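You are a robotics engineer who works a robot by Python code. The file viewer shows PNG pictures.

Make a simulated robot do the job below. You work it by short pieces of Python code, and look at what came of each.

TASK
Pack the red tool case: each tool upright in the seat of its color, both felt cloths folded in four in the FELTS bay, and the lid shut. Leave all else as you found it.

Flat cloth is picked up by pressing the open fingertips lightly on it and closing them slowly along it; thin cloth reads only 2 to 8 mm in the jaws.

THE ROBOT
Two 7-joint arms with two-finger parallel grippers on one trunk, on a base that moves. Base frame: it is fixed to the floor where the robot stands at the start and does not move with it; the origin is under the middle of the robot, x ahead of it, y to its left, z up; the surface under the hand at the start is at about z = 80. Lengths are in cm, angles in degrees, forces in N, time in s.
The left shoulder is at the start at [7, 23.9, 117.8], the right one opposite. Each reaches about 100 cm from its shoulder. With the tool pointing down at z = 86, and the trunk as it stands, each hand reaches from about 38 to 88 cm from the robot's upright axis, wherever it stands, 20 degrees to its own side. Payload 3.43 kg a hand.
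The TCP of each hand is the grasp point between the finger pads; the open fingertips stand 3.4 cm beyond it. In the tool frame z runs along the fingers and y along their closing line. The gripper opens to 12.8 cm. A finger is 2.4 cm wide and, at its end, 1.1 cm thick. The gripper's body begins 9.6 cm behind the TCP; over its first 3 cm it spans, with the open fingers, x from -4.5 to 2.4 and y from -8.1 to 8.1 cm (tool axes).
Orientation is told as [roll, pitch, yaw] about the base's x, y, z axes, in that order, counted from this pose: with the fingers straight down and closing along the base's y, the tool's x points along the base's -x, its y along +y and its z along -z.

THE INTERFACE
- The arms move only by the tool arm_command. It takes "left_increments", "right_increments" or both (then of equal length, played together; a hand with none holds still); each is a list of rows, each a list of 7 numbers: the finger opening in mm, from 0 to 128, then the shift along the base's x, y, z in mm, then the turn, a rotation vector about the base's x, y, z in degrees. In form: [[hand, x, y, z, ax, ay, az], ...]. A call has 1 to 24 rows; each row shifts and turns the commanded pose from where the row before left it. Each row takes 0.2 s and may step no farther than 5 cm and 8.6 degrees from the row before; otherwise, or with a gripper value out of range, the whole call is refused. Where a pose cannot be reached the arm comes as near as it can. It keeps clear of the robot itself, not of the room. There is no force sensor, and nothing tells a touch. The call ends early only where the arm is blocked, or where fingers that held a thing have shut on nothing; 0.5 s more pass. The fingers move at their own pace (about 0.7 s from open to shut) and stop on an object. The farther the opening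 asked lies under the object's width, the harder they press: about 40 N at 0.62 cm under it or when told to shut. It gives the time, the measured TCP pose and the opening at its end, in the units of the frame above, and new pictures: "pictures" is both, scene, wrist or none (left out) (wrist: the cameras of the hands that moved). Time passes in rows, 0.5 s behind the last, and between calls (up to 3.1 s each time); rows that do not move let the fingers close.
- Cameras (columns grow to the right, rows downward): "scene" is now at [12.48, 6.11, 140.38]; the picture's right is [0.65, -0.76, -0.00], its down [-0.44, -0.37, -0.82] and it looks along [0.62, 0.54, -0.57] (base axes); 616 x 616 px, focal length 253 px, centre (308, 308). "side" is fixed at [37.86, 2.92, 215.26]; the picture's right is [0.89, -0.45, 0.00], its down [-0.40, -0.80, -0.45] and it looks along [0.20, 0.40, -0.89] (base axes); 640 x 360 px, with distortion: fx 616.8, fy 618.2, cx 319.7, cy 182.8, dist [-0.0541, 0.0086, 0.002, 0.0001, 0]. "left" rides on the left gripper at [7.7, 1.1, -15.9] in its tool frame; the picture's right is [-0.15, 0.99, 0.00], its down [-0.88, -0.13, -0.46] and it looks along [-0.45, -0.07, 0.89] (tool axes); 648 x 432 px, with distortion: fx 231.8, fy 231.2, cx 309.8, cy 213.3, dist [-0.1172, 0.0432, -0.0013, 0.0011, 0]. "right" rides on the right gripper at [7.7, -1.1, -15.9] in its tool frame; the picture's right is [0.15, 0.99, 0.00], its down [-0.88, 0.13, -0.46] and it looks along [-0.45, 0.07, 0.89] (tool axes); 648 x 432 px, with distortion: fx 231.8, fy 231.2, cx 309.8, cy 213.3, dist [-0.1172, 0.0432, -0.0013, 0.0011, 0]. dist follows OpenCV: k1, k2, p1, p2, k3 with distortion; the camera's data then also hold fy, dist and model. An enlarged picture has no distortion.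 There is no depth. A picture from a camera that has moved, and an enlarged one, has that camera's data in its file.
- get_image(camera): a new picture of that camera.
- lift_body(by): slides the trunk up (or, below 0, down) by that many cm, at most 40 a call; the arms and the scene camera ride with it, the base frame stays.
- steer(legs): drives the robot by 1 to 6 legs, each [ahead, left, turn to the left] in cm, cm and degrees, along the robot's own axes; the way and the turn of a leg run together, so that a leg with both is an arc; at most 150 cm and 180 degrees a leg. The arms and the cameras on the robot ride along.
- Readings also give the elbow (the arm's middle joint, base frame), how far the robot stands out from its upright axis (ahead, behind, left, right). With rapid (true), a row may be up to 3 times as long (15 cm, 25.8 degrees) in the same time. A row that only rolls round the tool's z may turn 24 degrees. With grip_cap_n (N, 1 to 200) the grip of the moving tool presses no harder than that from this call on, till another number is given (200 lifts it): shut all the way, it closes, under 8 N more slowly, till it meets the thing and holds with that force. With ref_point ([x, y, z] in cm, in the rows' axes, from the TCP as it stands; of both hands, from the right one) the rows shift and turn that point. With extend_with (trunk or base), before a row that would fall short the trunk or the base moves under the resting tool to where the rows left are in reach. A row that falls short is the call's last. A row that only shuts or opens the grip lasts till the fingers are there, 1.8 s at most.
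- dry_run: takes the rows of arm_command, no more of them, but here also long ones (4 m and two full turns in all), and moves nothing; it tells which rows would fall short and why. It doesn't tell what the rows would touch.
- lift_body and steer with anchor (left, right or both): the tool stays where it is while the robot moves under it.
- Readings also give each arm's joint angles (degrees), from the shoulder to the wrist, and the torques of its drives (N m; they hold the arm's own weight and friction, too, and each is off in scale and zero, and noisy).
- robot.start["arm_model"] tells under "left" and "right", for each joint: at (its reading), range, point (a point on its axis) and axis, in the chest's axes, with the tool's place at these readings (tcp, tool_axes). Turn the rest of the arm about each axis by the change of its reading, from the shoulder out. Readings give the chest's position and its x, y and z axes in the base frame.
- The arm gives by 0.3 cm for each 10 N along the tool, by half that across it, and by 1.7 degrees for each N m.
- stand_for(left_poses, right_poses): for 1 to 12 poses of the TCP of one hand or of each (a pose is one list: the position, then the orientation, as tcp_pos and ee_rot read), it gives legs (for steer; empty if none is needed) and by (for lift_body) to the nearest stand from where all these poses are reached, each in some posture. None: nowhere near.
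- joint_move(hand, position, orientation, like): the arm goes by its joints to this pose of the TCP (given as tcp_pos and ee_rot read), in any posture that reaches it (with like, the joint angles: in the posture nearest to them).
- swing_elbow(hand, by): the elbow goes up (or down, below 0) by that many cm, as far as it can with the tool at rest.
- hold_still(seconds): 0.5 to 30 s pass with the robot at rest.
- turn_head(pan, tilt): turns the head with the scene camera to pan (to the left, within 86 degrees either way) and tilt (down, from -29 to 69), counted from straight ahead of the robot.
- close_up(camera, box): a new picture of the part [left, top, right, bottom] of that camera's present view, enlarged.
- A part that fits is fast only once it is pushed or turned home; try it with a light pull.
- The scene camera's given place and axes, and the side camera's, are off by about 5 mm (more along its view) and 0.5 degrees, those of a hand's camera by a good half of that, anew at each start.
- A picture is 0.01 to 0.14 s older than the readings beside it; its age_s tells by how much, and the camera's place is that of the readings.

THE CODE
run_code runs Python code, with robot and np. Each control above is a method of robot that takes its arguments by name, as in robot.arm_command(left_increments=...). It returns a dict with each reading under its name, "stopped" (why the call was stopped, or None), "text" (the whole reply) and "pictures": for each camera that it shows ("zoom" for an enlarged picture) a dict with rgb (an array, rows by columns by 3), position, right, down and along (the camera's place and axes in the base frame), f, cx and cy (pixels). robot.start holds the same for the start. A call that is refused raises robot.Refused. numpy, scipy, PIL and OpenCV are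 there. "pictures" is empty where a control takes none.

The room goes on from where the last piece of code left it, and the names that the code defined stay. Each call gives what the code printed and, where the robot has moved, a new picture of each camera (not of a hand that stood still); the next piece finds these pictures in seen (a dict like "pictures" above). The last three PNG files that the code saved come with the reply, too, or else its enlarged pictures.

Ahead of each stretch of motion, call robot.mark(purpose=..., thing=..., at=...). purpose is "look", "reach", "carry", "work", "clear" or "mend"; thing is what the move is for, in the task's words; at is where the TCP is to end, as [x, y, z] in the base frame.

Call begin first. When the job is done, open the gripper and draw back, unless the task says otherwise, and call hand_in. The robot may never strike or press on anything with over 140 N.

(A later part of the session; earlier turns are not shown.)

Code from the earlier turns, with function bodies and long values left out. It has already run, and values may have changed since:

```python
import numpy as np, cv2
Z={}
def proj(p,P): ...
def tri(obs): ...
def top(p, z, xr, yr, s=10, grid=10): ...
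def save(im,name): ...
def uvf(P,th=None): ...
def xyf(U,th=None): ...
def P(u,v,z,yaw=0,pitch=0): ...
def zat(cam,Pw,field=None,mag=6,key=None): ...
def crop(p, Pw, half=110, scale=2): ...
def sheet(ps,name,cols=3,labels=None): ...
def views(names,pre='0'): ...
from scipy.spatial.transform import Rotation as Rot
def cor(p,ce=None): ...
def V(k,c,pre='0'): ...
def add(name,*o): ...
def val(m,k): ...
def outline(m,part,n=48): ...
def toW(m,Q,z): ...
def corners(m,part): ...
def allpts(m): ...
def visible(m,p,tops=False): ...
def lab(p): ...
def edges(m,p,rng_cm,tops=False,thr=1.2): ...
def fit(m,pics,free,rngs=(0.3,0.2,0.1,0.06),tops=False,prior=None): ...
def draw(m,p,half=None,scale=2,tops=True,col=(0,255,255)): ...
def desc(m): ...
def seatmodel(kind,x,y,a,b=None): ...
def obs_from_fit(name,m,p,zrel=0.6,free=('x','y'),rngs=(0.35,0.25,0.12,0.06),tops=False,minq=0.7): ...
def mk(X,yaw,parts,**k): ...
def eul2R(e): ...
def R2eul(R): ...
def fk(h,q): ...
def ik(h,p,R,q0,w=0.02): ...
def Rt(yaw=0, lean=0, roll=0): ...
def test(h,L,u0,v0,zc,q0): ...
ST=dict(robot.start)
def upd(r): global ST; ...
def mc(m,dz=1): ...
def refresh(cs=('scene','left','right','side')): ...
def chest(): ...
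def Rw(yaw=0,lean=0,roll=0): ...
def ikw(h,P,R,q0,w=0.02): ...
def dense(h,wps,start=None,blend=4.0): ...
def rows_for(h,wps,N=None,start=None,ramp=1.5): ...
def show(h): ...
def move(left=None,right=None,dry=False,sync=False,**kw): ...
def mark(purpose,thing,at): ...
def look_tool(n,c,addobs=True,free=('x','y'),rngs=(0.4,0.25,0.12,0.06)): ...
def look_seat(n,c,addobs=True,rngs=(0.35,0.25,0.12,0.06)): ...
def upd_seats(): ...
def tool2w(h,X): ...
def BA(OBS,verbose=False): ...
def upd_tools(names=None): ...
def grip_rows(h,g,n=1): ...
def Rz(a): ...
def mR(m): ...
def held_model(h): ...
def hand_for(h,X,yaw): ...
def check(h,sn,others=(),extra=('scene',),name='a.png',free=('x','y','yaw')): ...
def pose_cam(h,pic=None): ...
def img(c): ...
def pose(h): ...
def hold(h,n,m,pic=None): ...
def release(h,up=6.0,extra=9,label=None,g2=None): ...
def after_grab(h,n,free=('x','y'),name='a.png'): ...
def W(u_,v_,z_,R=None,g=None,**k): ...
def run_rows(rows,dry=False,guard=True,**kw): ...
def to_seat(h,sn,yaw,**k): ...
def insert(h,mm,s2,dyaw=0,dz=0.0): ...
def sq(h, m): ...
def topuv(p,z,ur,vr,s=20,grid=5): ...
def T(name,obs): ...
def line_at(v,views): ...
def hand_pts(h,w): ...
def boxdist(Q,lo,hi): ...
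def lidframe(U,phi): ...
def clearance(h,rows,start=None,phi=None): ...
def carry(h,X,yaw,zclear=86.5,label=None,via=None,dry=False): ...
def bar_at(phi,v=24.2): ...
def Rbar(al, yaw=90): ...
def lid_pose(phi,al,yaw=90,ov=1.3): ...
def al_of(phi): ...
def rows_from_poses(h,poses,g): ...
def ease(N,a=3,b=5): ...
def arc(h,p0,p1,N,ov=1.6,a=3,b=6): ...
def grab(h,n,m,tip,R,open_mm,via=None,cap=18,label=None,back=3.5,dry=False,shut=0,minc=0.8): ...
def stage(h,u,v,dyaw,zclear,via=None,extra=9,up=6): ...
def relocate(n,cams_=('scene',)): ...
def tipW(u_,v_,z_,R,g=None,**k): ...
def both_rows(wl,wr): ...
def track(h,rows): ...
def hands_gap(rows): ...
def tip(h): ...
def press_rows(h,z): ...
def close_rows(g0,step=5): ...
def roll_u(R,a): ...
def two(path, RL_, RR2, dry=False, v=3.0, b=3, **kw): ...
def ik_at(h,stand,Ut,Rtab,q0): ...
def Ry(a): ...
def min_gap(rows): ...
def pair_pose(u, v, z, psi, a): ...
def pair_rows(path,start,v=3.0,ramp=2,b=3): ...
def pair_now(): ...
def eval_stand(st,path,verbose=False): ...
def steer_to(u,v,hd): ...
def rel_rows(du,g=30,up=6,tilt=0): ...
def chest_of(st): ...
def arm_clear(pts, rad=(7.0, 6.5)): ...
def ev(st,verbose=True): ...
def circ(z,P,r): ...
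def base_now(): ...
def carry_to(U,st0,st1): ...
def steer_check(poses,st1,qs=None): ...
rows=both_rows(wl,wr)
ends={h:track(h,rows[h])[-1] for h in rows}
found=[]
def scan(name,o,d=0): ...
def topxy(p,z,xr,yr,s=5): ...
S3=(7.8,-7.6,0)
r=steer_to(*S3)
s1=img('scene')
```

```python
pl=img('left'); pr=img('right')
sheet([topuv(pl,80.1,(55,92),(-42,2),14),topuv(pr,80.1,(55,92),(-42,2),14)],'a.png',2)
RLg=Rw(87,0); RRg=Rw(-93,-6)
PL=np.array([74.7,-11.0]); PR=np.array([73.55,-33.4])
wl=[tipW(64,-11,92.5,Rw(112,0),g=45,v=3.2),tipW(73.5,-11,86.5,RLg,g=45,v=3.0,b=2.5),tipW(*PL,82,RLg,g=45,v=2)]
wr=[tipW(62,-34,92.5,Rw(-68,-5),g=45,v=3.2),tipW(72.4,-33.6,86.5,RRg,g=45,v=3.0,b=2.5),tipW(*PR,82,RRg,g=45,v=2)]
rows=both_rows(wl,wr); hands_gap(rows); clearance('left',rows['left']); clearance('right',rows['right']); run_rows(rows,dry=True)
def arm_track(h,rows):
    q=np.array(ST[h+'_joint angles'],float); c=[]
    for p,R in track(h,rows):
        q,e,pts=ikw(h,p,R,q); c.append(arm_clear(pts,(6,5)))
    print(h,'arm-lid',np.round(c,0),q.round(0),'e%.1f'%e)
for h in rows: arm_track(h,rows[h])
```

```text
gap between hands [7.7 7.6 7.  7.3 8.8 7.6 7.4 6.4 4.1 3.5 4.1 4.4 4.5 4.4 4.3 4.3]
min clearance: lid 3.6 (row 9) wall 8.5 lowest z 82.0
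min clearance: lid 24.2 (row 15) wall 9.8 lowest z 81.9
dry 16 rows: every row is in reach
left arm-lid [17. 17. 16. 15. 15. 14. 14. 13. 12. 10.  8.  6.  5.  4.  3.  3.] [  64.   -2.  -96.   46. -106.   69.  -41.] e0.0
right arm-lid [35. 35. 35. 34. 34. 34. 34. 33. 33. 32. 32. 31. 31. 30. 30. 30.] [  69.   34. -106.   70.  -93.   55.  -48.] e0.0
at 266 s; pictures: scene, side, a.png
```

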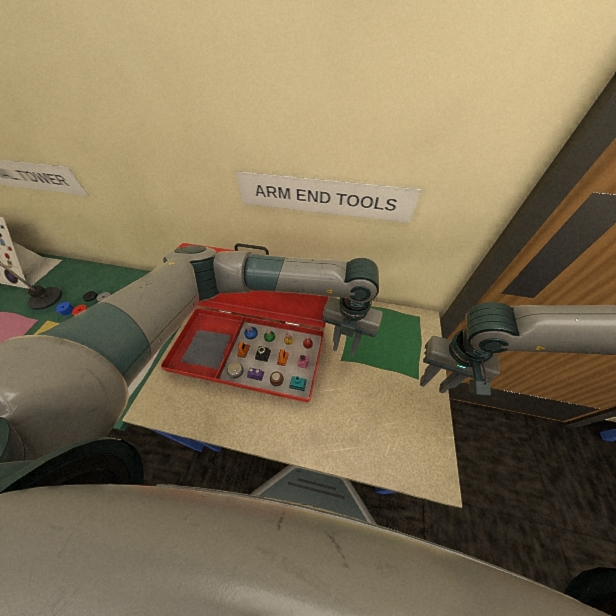

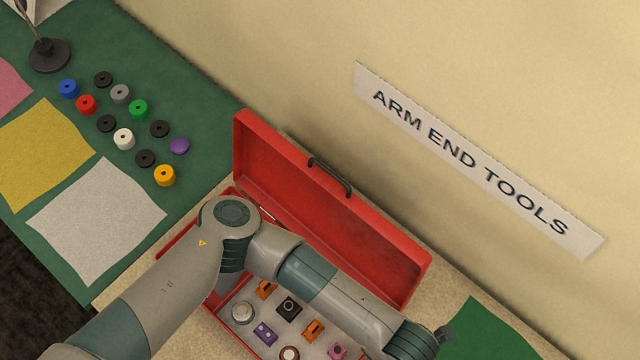

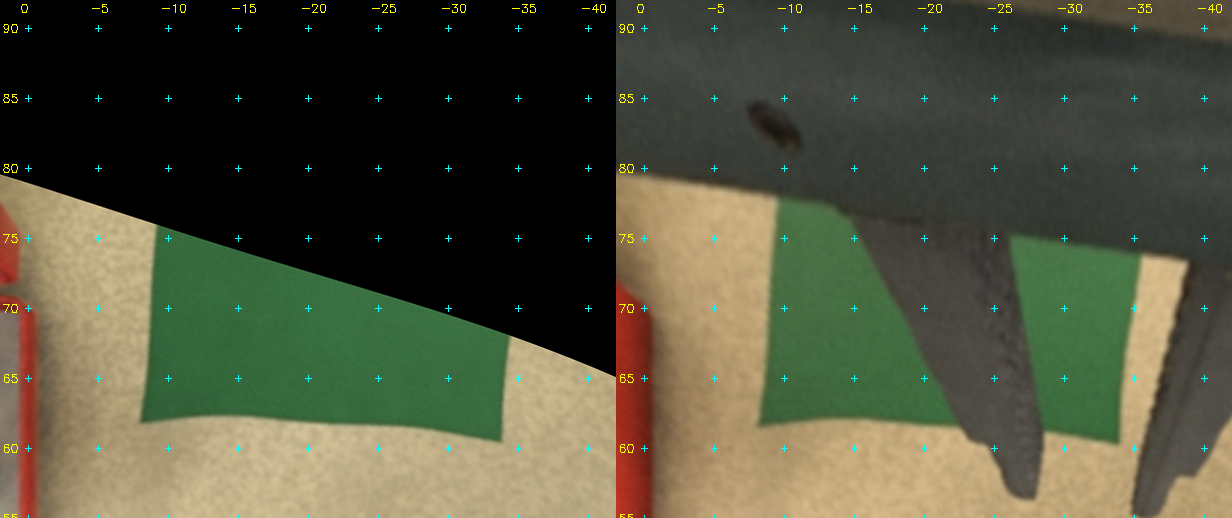

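```python
PL=np.array([74.85,-11.0])
wl[-1]=tipW(*PL,82,RLg,g=45,v=2)
rows=both_rows(wl,wr)
mark('reach','green felt cloth',wl[-1]['p'])
run_rows(rows); print(tip('left'),tip('right'))
```

```text
left uvz [ 74.9  -10.85  85.32] rpy(table) [ 0.2 -0.1 87. ] w 4.62 q [  64.   -2.  -96.   47. -106.   69.  -40.] elbow [ 53.  12. 122.] t 270.6
right uvz [ 73.61 -33.62  85.29] rpy(table) [  0.    5.9 -92.8] w 4.58 q [  70.   34. -106.   71.  -94.   55.  -48.] elbow [ 50. -53. 127.] t 270.6
[ 74.89 -10.84  81.92] [ 73.62 -33.27  81.91]
at 271 s; pictures: scene, right, left, side
```

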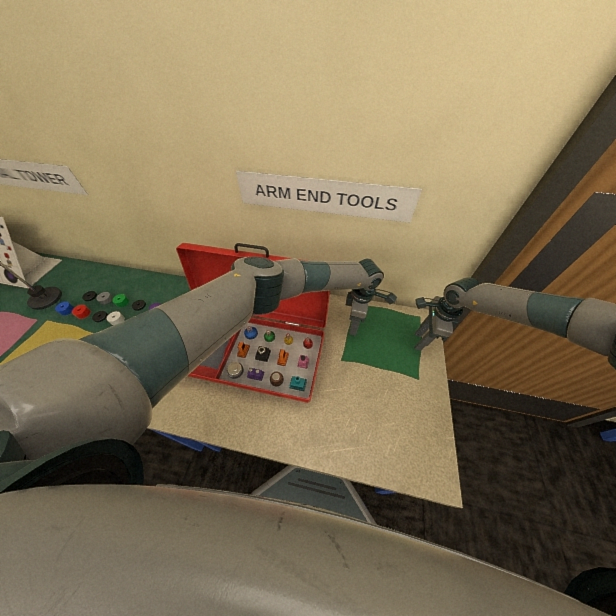

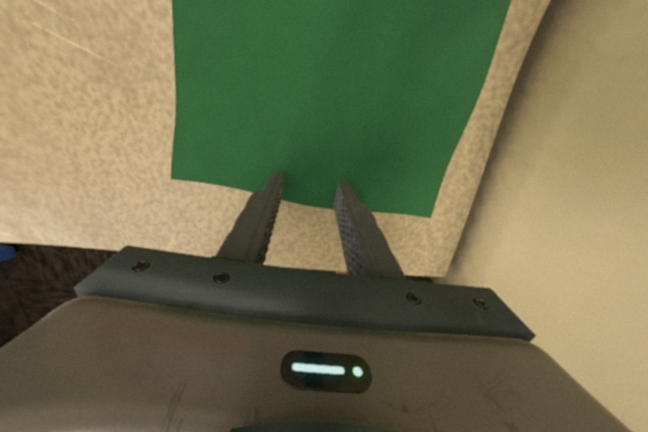

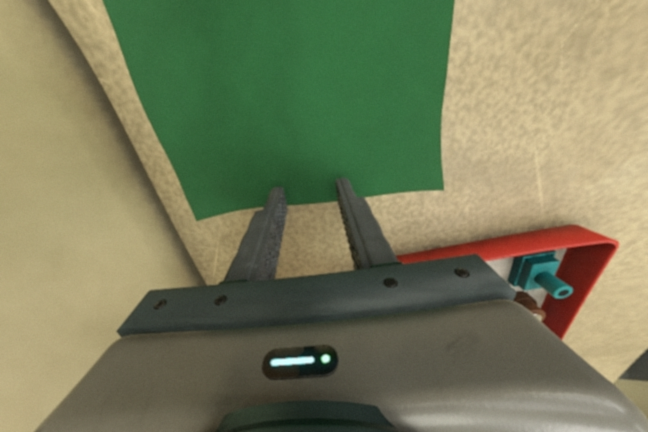

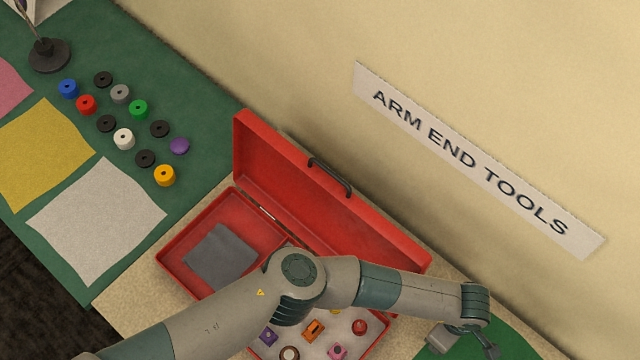

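```python
pl=img('left'); pr=img('right')
def withtips(im,ur,vr,s):
    im=im.copy()
    for h in('left','right'):
        t=tip(h); cv2.drawMarker(im,(int((vr[1]-t[1])*s),int((ur[1]-t[0])*s)),(255,0,255),cv2.MARKER_TILTED_CROSS,12,2)
    return im
ur,vr=(55,92),(-42,-2)
sheet([withtips(topuv(p,80.1,ur,vr,16),ur,vr,16) for p in(pl,pr)],'a.png',2)
```

```text
at 271 s; pictures: a.png
```

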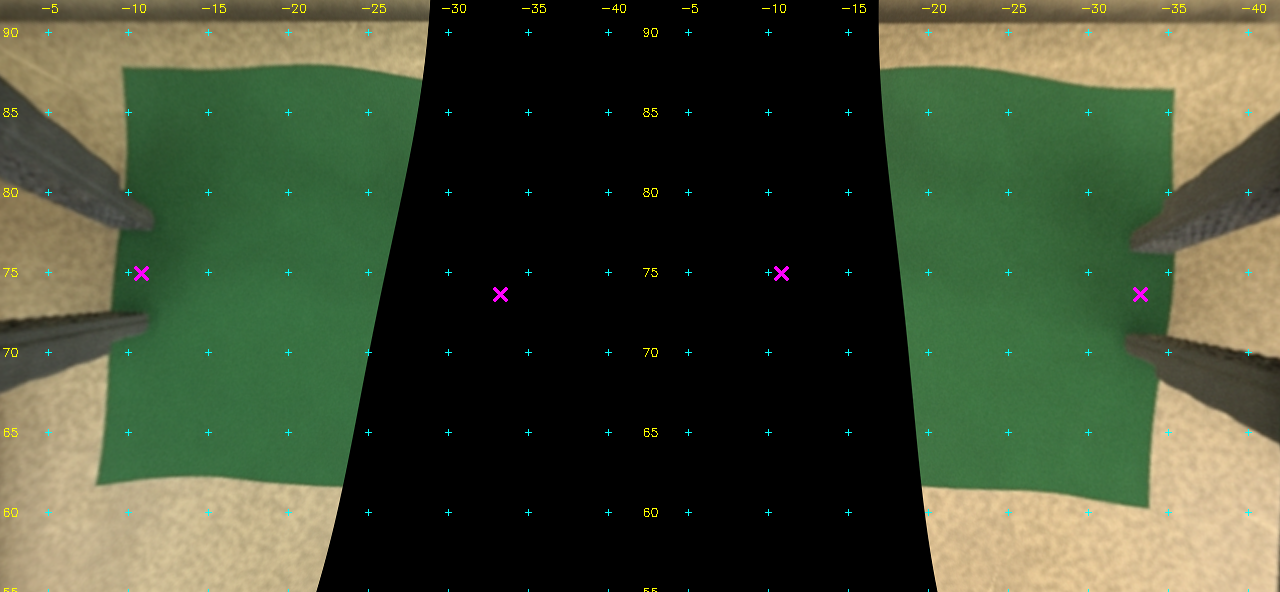

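```python
rows={'left':press_rows('left',79.95),'right':press_rows('right',80.0)}
d=xyf([-0.2,0,0])*10
for k,f in((0,.5),(1,.5)): rows['right'][k][1]+=d[0]*f; rows['right'][k][2]+=d[1]*f
for h in rows: rows[h]+=close_rows(45)
mark('reach','green felt cloth',xyf([74.9,-10.85,83.35]))
r=run_rows(rows,grip_cap_n=40); print(tip('left'),tip('right'))
pl=img('left'); pr=img('right')
sheet([zat(h,xyf(tip(h)),mag=3) for h in('left','right')],'a.png',2)
```

```text
left uvz [ 74.88 -10.83  83.49] rpy(table) [ 0.1  0.  87. ] w 0.19 q [  63.   -3.  -96.   43. -106.   67.  -42.] elbow [ 53.  11. 121.] t 274.9
right uvz [ 73.47 -33.67  83.67] rpy(table) [  0.    6.1 -93.2] w 0.19 q [  68.   34. -106.   69.  -94.   53.  -48.] elbow [ 50. -52. 126.] t 274.9
[ 74.87 -10.83  80.09] [ 73.49 -33.31  80.29]
at 275 s; pictures: scene, right, left, side, a.png
```

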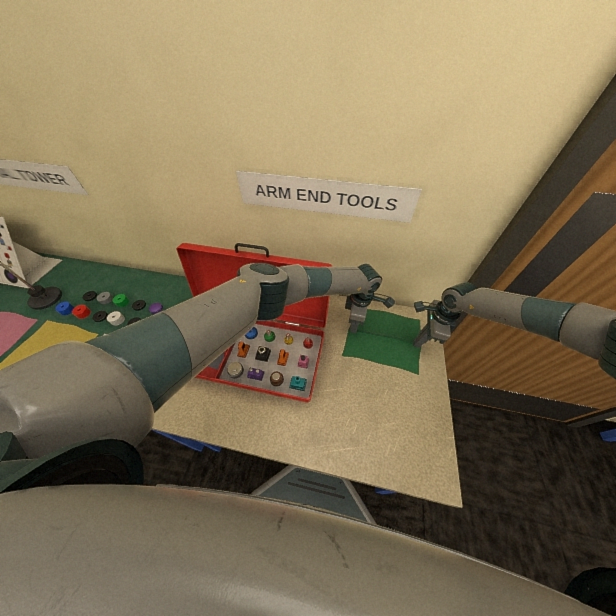

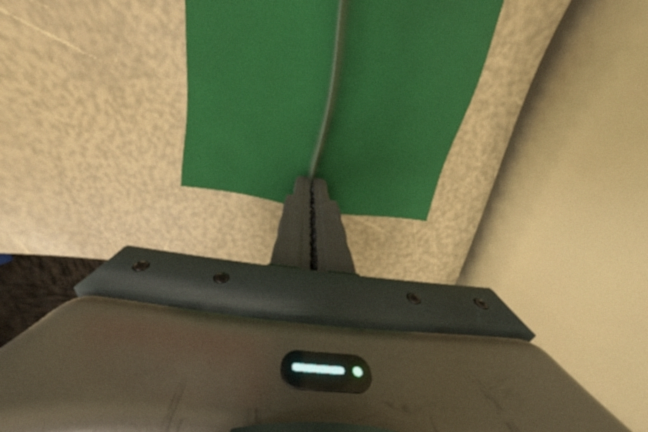

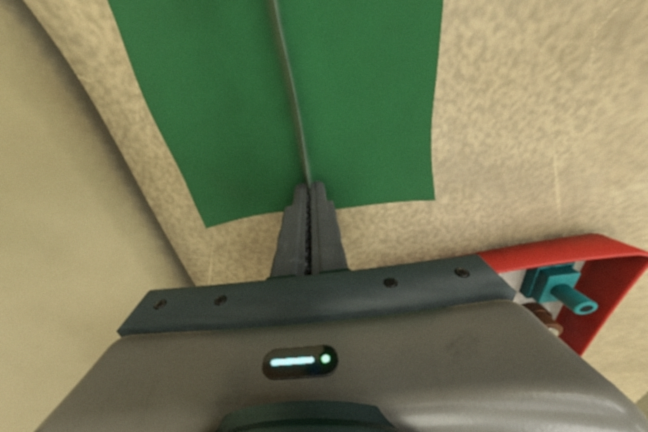

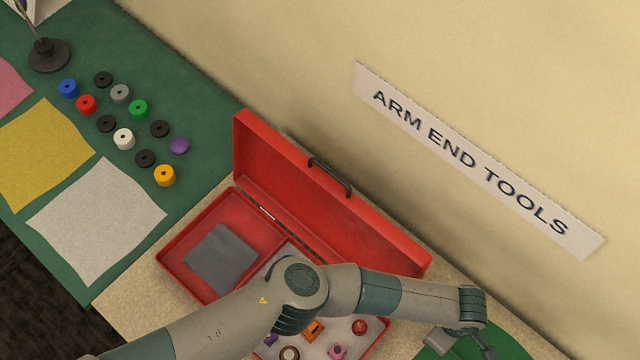

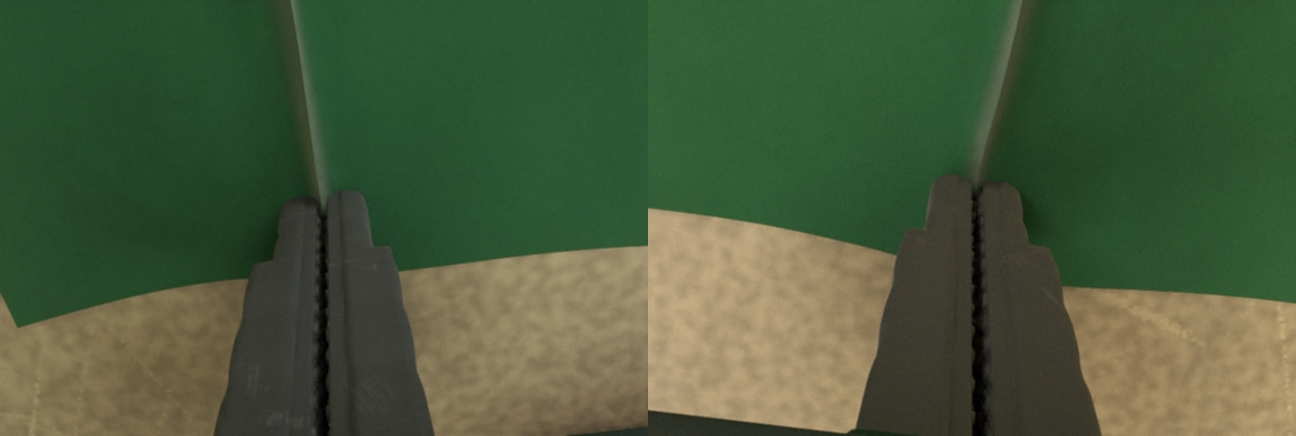

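```python
VL,VR=-11.0,-33.5
RLg=Rw(90,-1); RRg=Rw(-90,-5)
wl=[tipW(74.7,-10.9,86,Rw(88,0),v=2.2),tipW(74.2,VL,94.3,RLg,v=2.6)]
wr=[tipW(73.7,-33.38,86,Rw(-92,-6),v=2.2),tipW(74.2,VR,94.3,RRg,v=2.6)]
rows=both_rows(wl,wr); hands_gap(rows); clearance('left',rows['left']); arm_track('left',rows['left'])
mark('work','green felt cloth',wl[-1]['p'])
r=run_rows(rows); print(tip('left'),tip('right'))
img('scene'); z=zat('scene',xyf([74,-22,88]),mag=4); save(z['rgb'],'a.png')
```

```text
gap between hands [4.4 4.4 4.4 4.4 4.4 4.4 4.4 4.4]
min clearance: lid 4.3 (row 0) wall 8.3 lowest z 80.7
left arm-lid [ 2.  3.  3.  5.  6.  8.  9. 10.] [  73.    5.  -93.   66. -103.   78.  -28.] e0.0
left uvz [ 74.16 -10.94  97.58] rpy(table) [-0.   0.8 90. ] w 0.19 q [  74.    5.  -94.   67. -103.   78.  -27.] elbow [ 56.  18. 129.] t 277.0
right uvz [ 74.14 -33.83  97.52] rpy(table) [  0.    5.2 -89.8] w 0.19 q [  80.   40. -105.   83.  -92.   64.  -45.] elbow [ 50. -56. 134.] t 277.0
[ 74.16 -10.99  94.18] [ 74.14 -33.52  94.14]
at 277 s; pictures: scene, right, left, side, a.png
```

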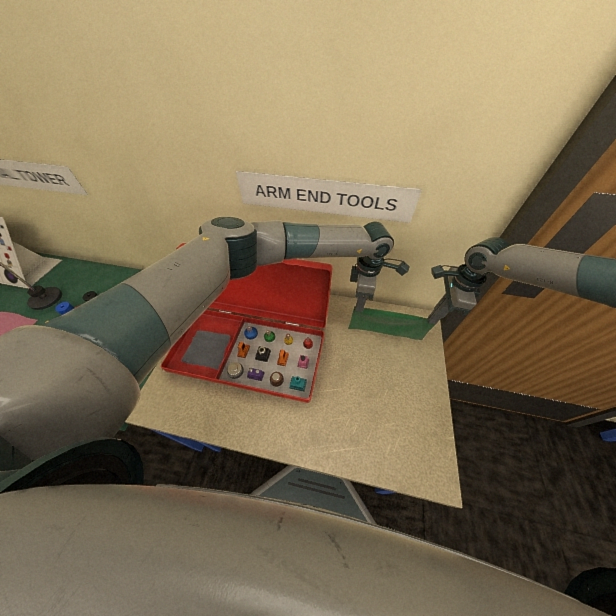

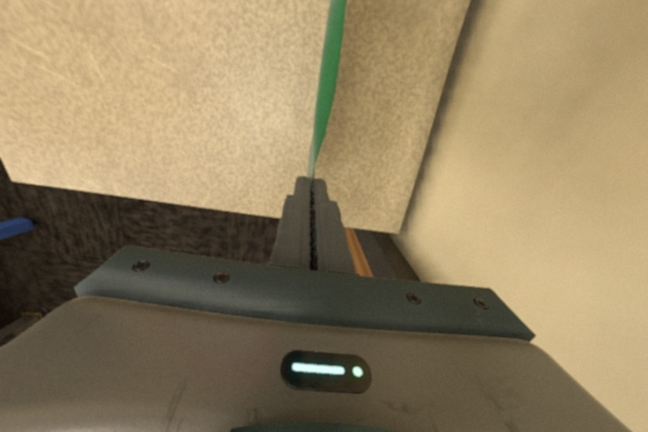

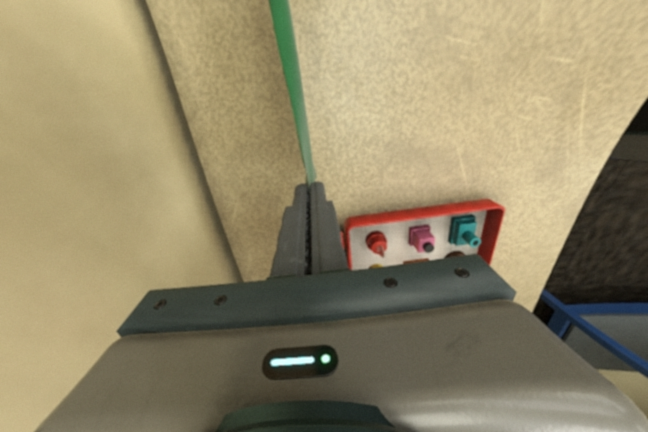

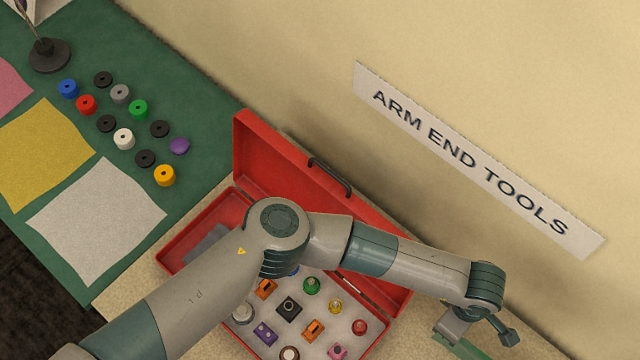

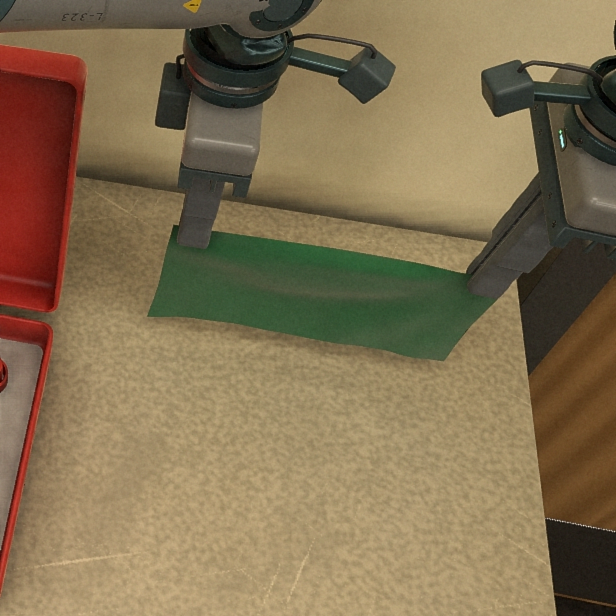

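```python
RLg=Rw(90,-3); RRg=Rw(-90,-3)
path=[(72.7,0.2,92,-2),(68,1.2,88.5,-8),(61.5,2.4,83.5,-18),(56,3,81.2,-24)]
wl=[tipW(u,VL+s,z,roll_u(RLg,a),v=3.0,b=3) for u,s,z,a in path]; wr=[tipW(u,VR+s,z,roll_u(RRg,a),v=3.0,b=3) for u,s,z,a in path]
rows=both_rows(wl,wr); n_lay=len(rows['left']); hands_gap(rows); clearance('left',rows['left'])
full={h:rows[h]+rel_rows(-1.2,tilt=15) for h in rows}
run_rows(full,dry=True)
for h in rows: arm_track(h,rows[h])
print(np.round(full['left'],1))
```

```text
gap between hands [4.4 4.3 4.3 4.3 4.3 4.3 4.3 4.3 4.3 4.3]
min clearance: lid 3.5 (row 3) wall 9.9 lowest z 80.3
dry 16 rows: every row is in reach
left arm-lid [ 9.  8.  8.  9. 11. 14. 17. 17. 18. 18.] [  55.   16. -108.  106. -156.   79.   15.] e0.0
right arm-lid [31. 30. 30. 30. 31. 32. 33. 35. 37. 37.] [  38.   50.  -87.  118. -162.   67.   -8.] e0.1
[[  0.   -5.5  -1.   -7.6  -0.5  -0.9  -0. ]
 [  0.  -17.3  -3.1 -19.   -0.6  -2.5  -0. ]
 [  0.  -22.9  -4.2 -16.1   1.   -2.5   0. ]
 [  0.  -22.9  -4.3 -16.2   1.   -2.6   0. ]
 [  0.  -22.6  -4.6 -16.4   1.2  -3.   -0. ]
 [  0.  -22.6  -4.7 -16.5   1.2  -3.   -0. ]
 [  0.  -23.3  -5.3 -15.2   1.2  -3.    0. ]
 [  0.  -24.6  -6.5 -12.4   1.   -2.5   0. ]
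 [  0.  -23.1  -6.5  -9.9   0.9  -2.3  -0. ]
 [  0.   -8.4  -2.4  -3.6   0.3  -0.8   0. ]
 [ 15.   -1.7  -0.7   2.   -0.5   1.4   0. ]
 [ 30.   -3.9  -1.5   3.   -1.6   4.2   0. ]
 [ 30.   -3.9  -1.5   6.   -1.6   4.2   0. ]
 [ 30.   -1.7  -0.7  12.   -1.6   4.2   0. ]
 [ 30.   -0.   -0.   22.2  -0.    0.    0. ]
 [ 30.   -0.   -0.   14.8  -0.    0.    0. ]]
at 278 s; pictures: scene, side
```

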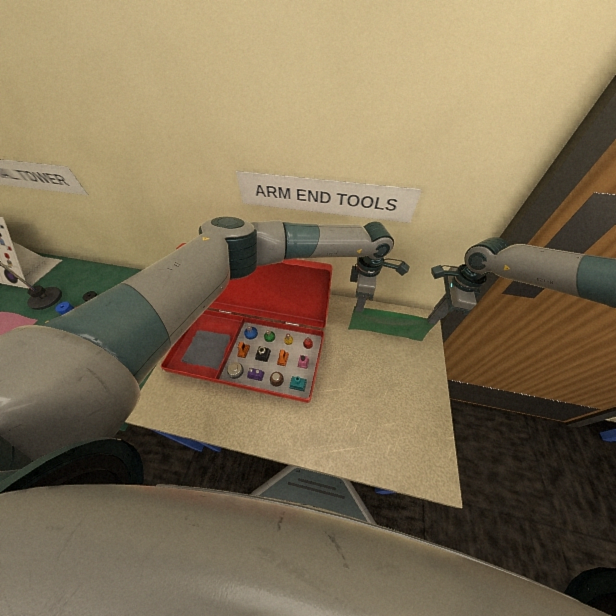

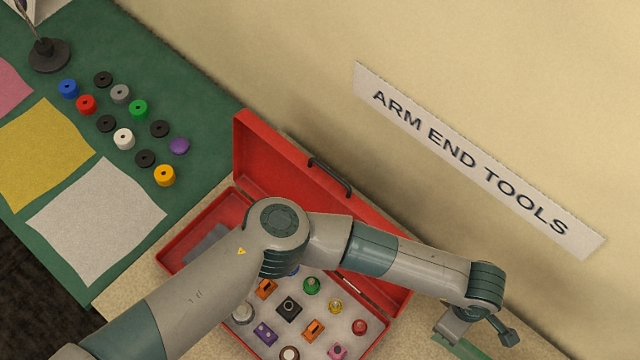

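```python
path=[(72.7,0.2,92,-2),(68,1.0,88.5,-7),(61.5,2.3,83.5,-16),(56,3,81.15,-22)]
wl=[tipW(u,VL+s,z,roll_u(RLg,a),v=3.0,b=3) for u,s,z,a in path]; wr=[tipW(u,VR+s,z,roll_u(RRg,a),v=3.0,b=3) for u,s,z,a in path]
rows=both_rows(wl,wr)
mark('work','green felt cloth',wl[-1]['p'])
r=run_rows(rows); print(tip('left'),tip('right'))
img('scene'); z=zat('scene',xyf([62,-19,82]),mag=4); save(z['rgb'],'a.png')
```

```text
left uvz [54.75 -7.82 84.31] rpy(table) [-21.9   3.   88.7] w 0.19 q [  56.   16. -109.  106. -153.   78.   15.] elbow [ 49.  26. 117.] t 280.2
right uvz [ 54.75 -30.63  84.3 ] rpy(table) [ 21.8   2.7 -88.9] w 0.19 q [  57.   48. -111.  117. -159.   62.    6.] elbow [ 41. -61. 123.] t 280.2
[56.02 -8.01 81.16] [ 56.01 -30.46  81.15]
at 280 s; pictures: scene, right, left, side, a.png
```

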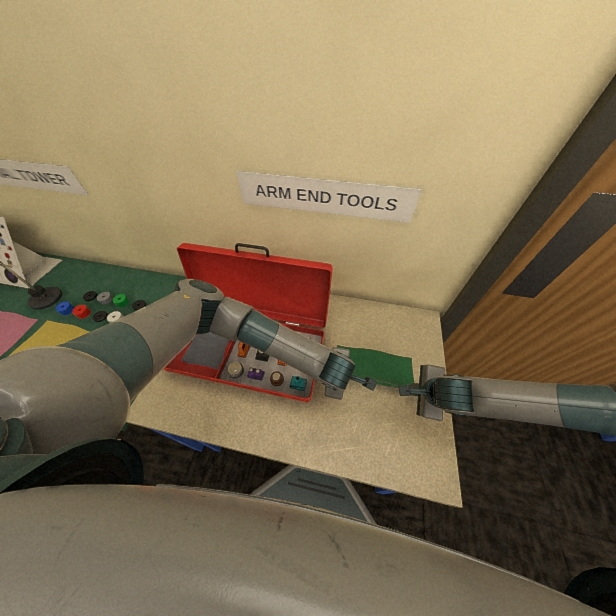

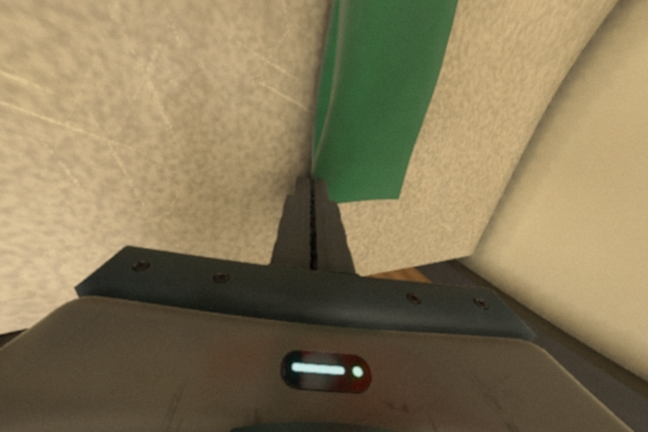

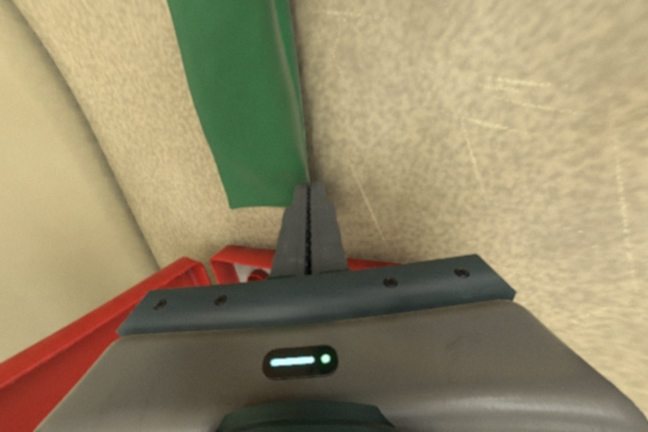

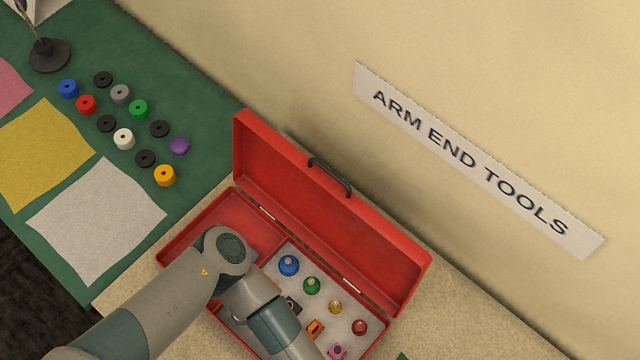

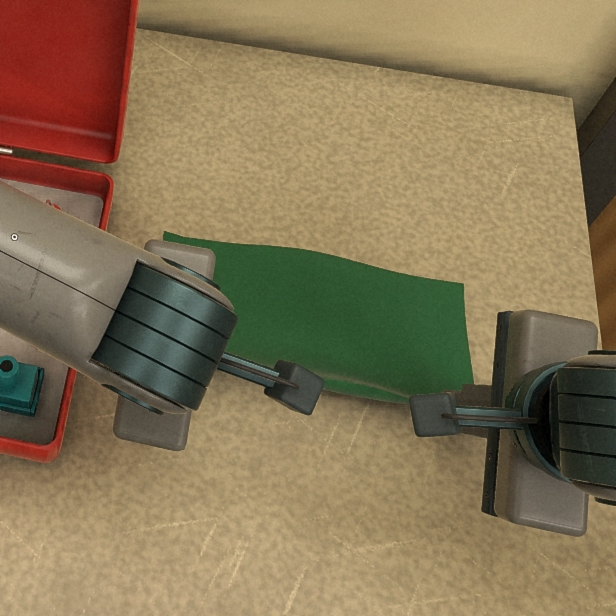

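```python
rows={h:rel_rows(-1.2,tilt=15) for h in('left','right')}
mark('clear','green felt cloth',pose('left')[0]+xyf([-1.2,0,6]))
r=run_rows(rows); print(tip('left'),tip('right'))
s1=img('scene'); z=zat('scene',xyf([62,-19,80]),mag=4); pl=img('left'); pr=img('right')
ur,vr=(48,76),(-38,0)
sheet([topuv(p,80.2,ur,vr,17) for p in(z,pl,pr)],'a.png',3)
```

```text
left uvz [53.55 -7.84 90.3 ] rpy(table) [-6.9  3.2 89.5] w 2.98 q [  62.   17. -102.  109. -130.   78.    8.] elbow [ 51.  27. 121.] t 282.0
right uvz [ 53.56 -30.67  90.33] rpy(table) [  6.9   2.7 -89.6] w 2.98 q [  69.   48. -112.  120. -131.   63.   -5.] elbow [ 44. -61. 129.] t 282.0
[53.96 -8.03 86.93] [ 53.97 -30.51  86.96]
at 282 s; pictures: scene, right, left, side, a.png
```

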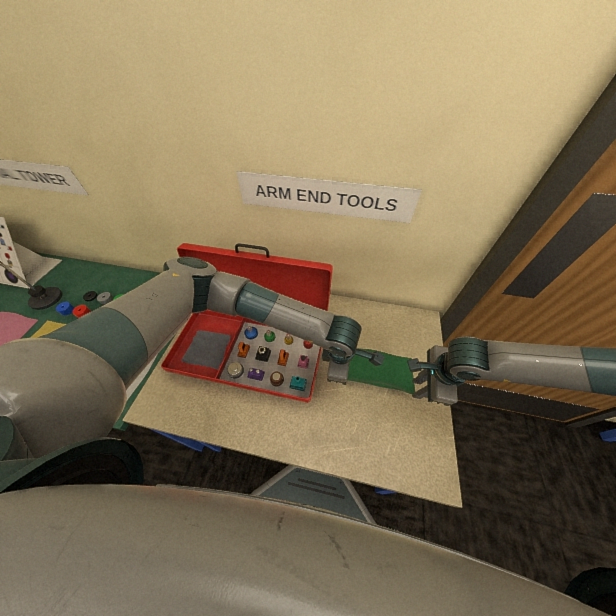

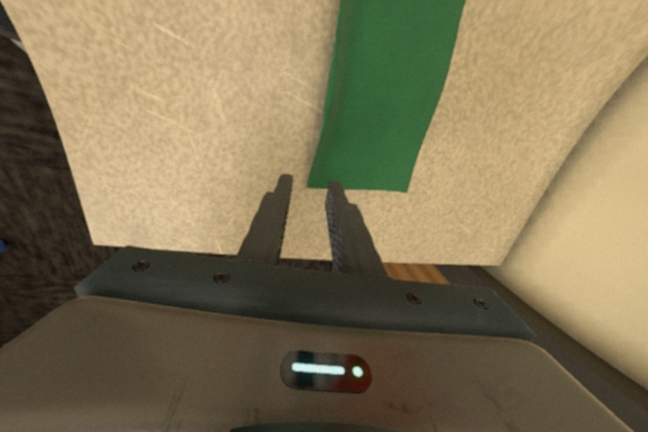

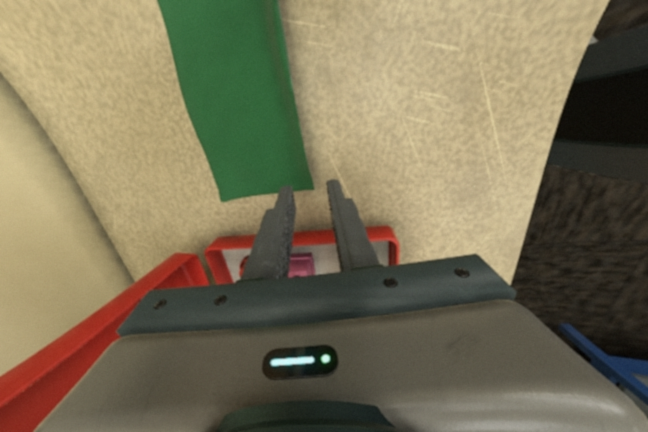

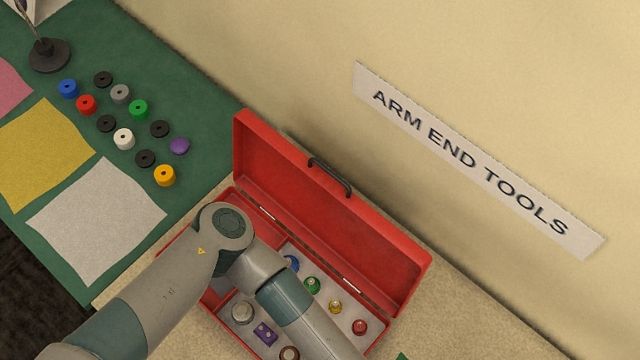

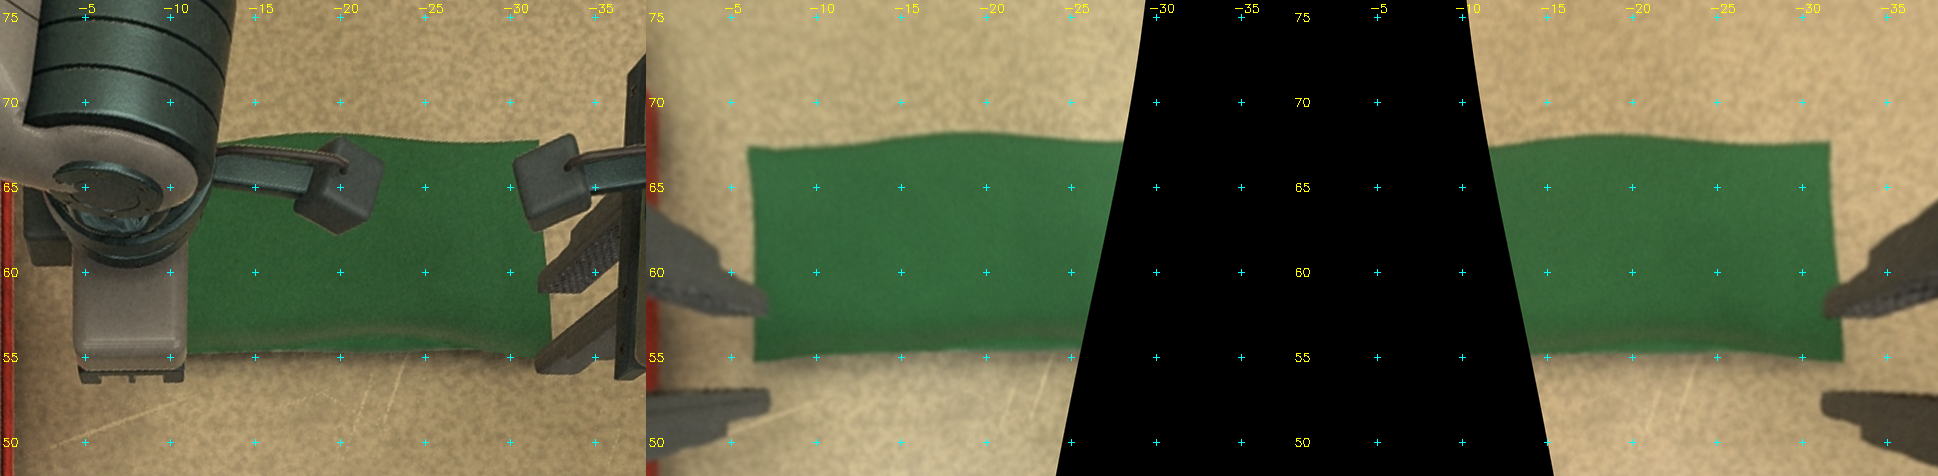

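```python
zs=[zat('left',xyf([56,-18,80]),mag=4),zat('right',xyf([56,-20,80]),mag=4),zat('left',xyf([67,-17,80]),mag=4),zat('right',xyf([67,-21,80]),mag=4),zat('scene',xyf([57,-19,80]),mag=8),zat('scene',xyf([66,-22,80]),mag=8)]
ims=[(255*(z['rgb']/255.)**0.7).astype(np.uint8) for z in zs]
sheet(ims,'a.png',2)
```

```text
at 282 s; pictures: a.png
```

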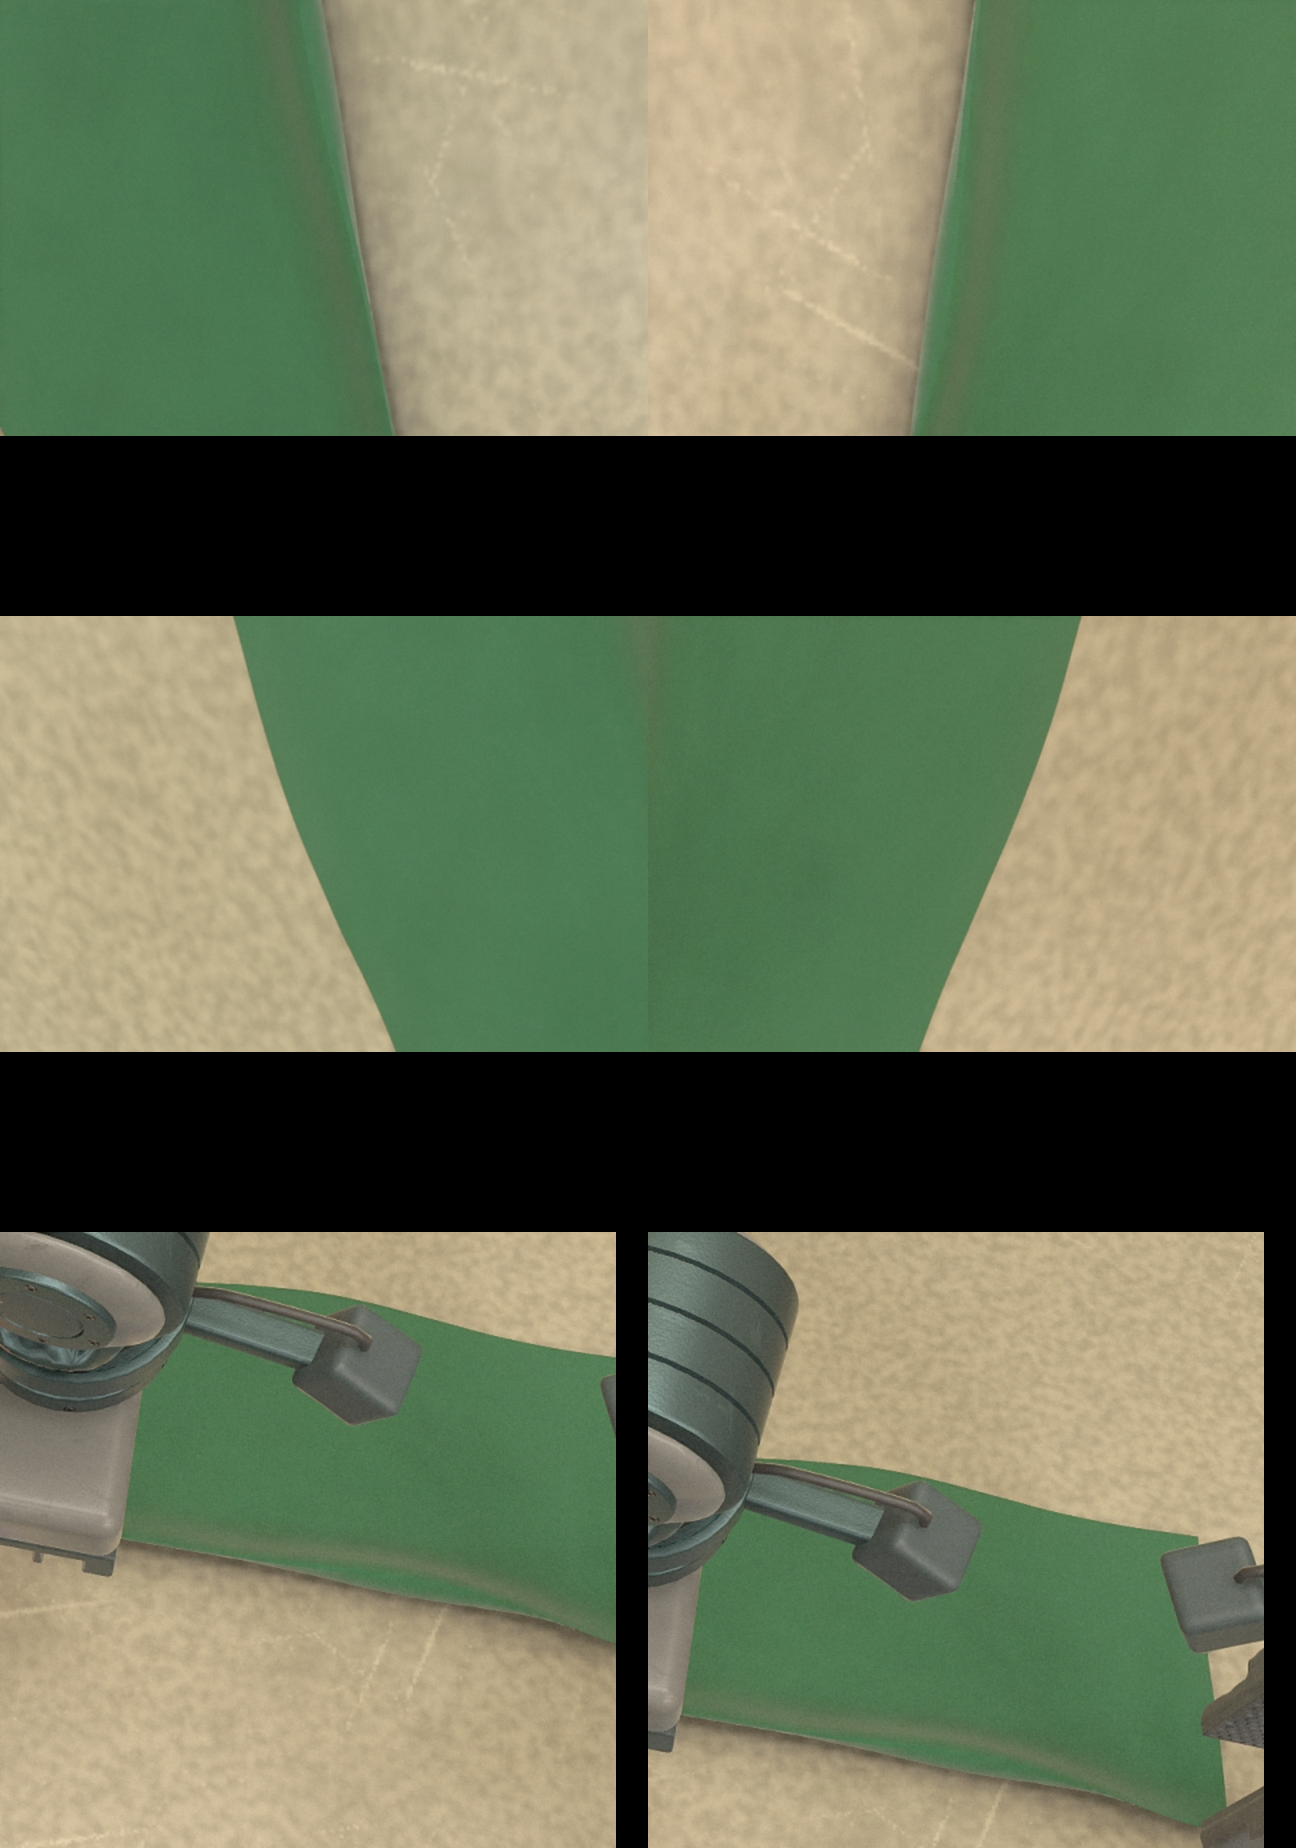

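```python
LEAN=9; HS=4.25
def pair_pose(u,v,z,psi,a):
    ax=np.array([np.cos(np.radians(psi)),np.sin(np.radians(psi)),0]); Ta=Rot.from_rotvec(np.radians(a)*ax).as_matrix(); out={}
    for h,s,y in(('left',1,180),('right',-1,0)):
        R=Rz(21.5)@Ta@Rt(y+psi,LEAN); out[h]=(xyf(np.array([u,v,z])+s*HS*ax)-R[:,2]*3.4,R)
    return out
C2=(61.65,-19.12); psi0=2.3
pp=pair_pose(*C2,82.3,psi0,0)
wl=[tipW(61,-8.8,87.5,Rw(133,3),g=40),tipW(68,-13,86.5,Rw(174,8),g=50,b=3),dict(p=pp['left'][0],R=pp['left'][1],g=52,v=2.2)]
wr=[tipW(52,-29.8,87.5,Rw(-47,3),g=40),tipW(54.5,-25,86.5,Rw(-6,8),g=50,b=3),dict(p=pp['right'][0],R=pp['right'][1],g=52,v=2.2)]
rows=both_rows(wl,wr); hands_gap(rows); clearance('left',rows['left']); run_rows(rows,dry=True)
for h in rows: arm_track(h,rows[h])
```

```text
gap between hands [4.  2.6 3.5 5.5 5.8 5.6 4.7 4.8 4.  2.3 3.5 6.  6.2 5.3 4.1 3.7]
min clearance: lid 4.3 (row 9) wall 11.0 lowest z 82.1
dry 16 rows: every row is in reach
left arm-lid [17. 17. 16. 15. 13. 12. 11. 10.  9.  8.  7.  7.  7.  8. 10. 10.] [  57.   -9.  -83.   47. -115.   81.   58.] e0.0
right arm-lid [34. 34. 33. 33. 32. 32. 31. 31. 30. 30. 29. 29. 27. 25. 24. 23.] [  78.   23. -129.  107. -130.   55.  -77.] e0.0
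at 282 s; pictures: scene, side
```

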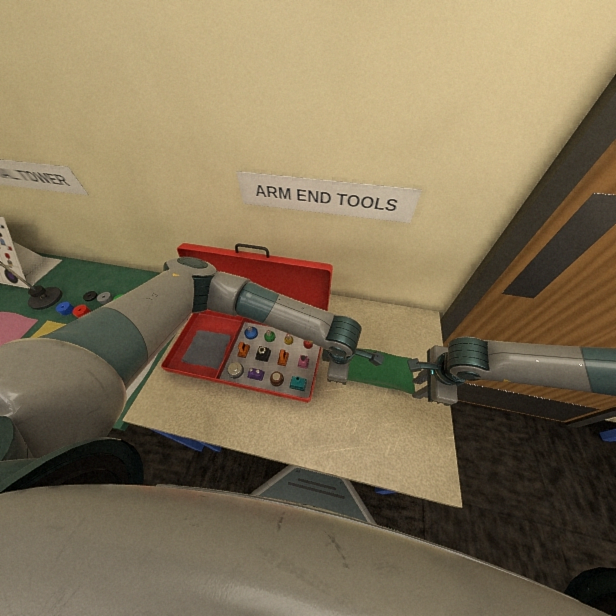

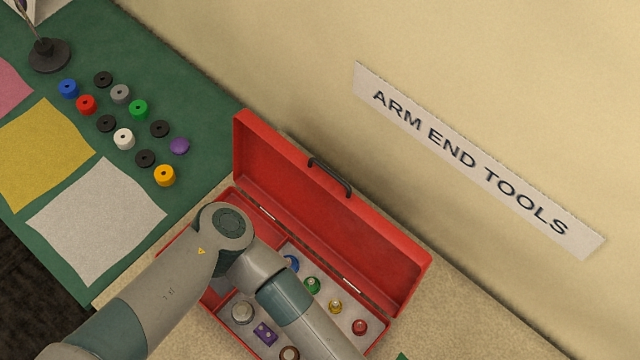

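```python
wl=[tipW(61.2,-8.6,87.5,Rw(133,3),g=40),tipW(68.2,-12.7,86.5,Rw(175,8),g=50,b=3),dict(p=pp['left'][0],R=pp['left'][1],g=52,v=2.2)]
wr=[tipW(51.8,-30.3,87.5,Rw(-47,3),g=40),tipW(54.3,-25.5,86.5,Rw(-5,8),g=50,b=3),dict(p=pp['right'][0],R=pp['right'][1],g=52,v=2.2)]
rows=both_rows(wl,wr); g_=min_gap(rows); print(g_); assert g_>2.3
mark('reach','green felt cloth',pp['left'][0])
r=run_rows(rows); print(tip('left'),tip('right'))
pl=img('left'); pr=img('right')
ur,vr=(48,76),(-38,0)
sheet([withtips(topuv(p,80.2,ur,vr,17),ur,vr,17) for p in(pl,pr)],'a.png',3)
```

```text
2.7423291219392127
left uvz [ 66.51 -18.95  85.67] rpy(table) [  -0.2   -9.1 -177.6] w 5.29 q [  57.   -8.  -82.   49. -115.   82.   59.] elbow [ 50.   7. 118.] t 286.0
right uvz [ 56.83 -19.37  85.67] rpy(table) [ 0.2 -9.   2.4] w 5.08 q [  74.   26. -124.  108. -131.   59.  -80.] elbow [ 53. -47. 128.] t 286.0
[ 65.97 -18.96  82.31] [ 57.35 -19.34  82.31]
at 286 s; pictures: scene, right, left, side, a.png
```

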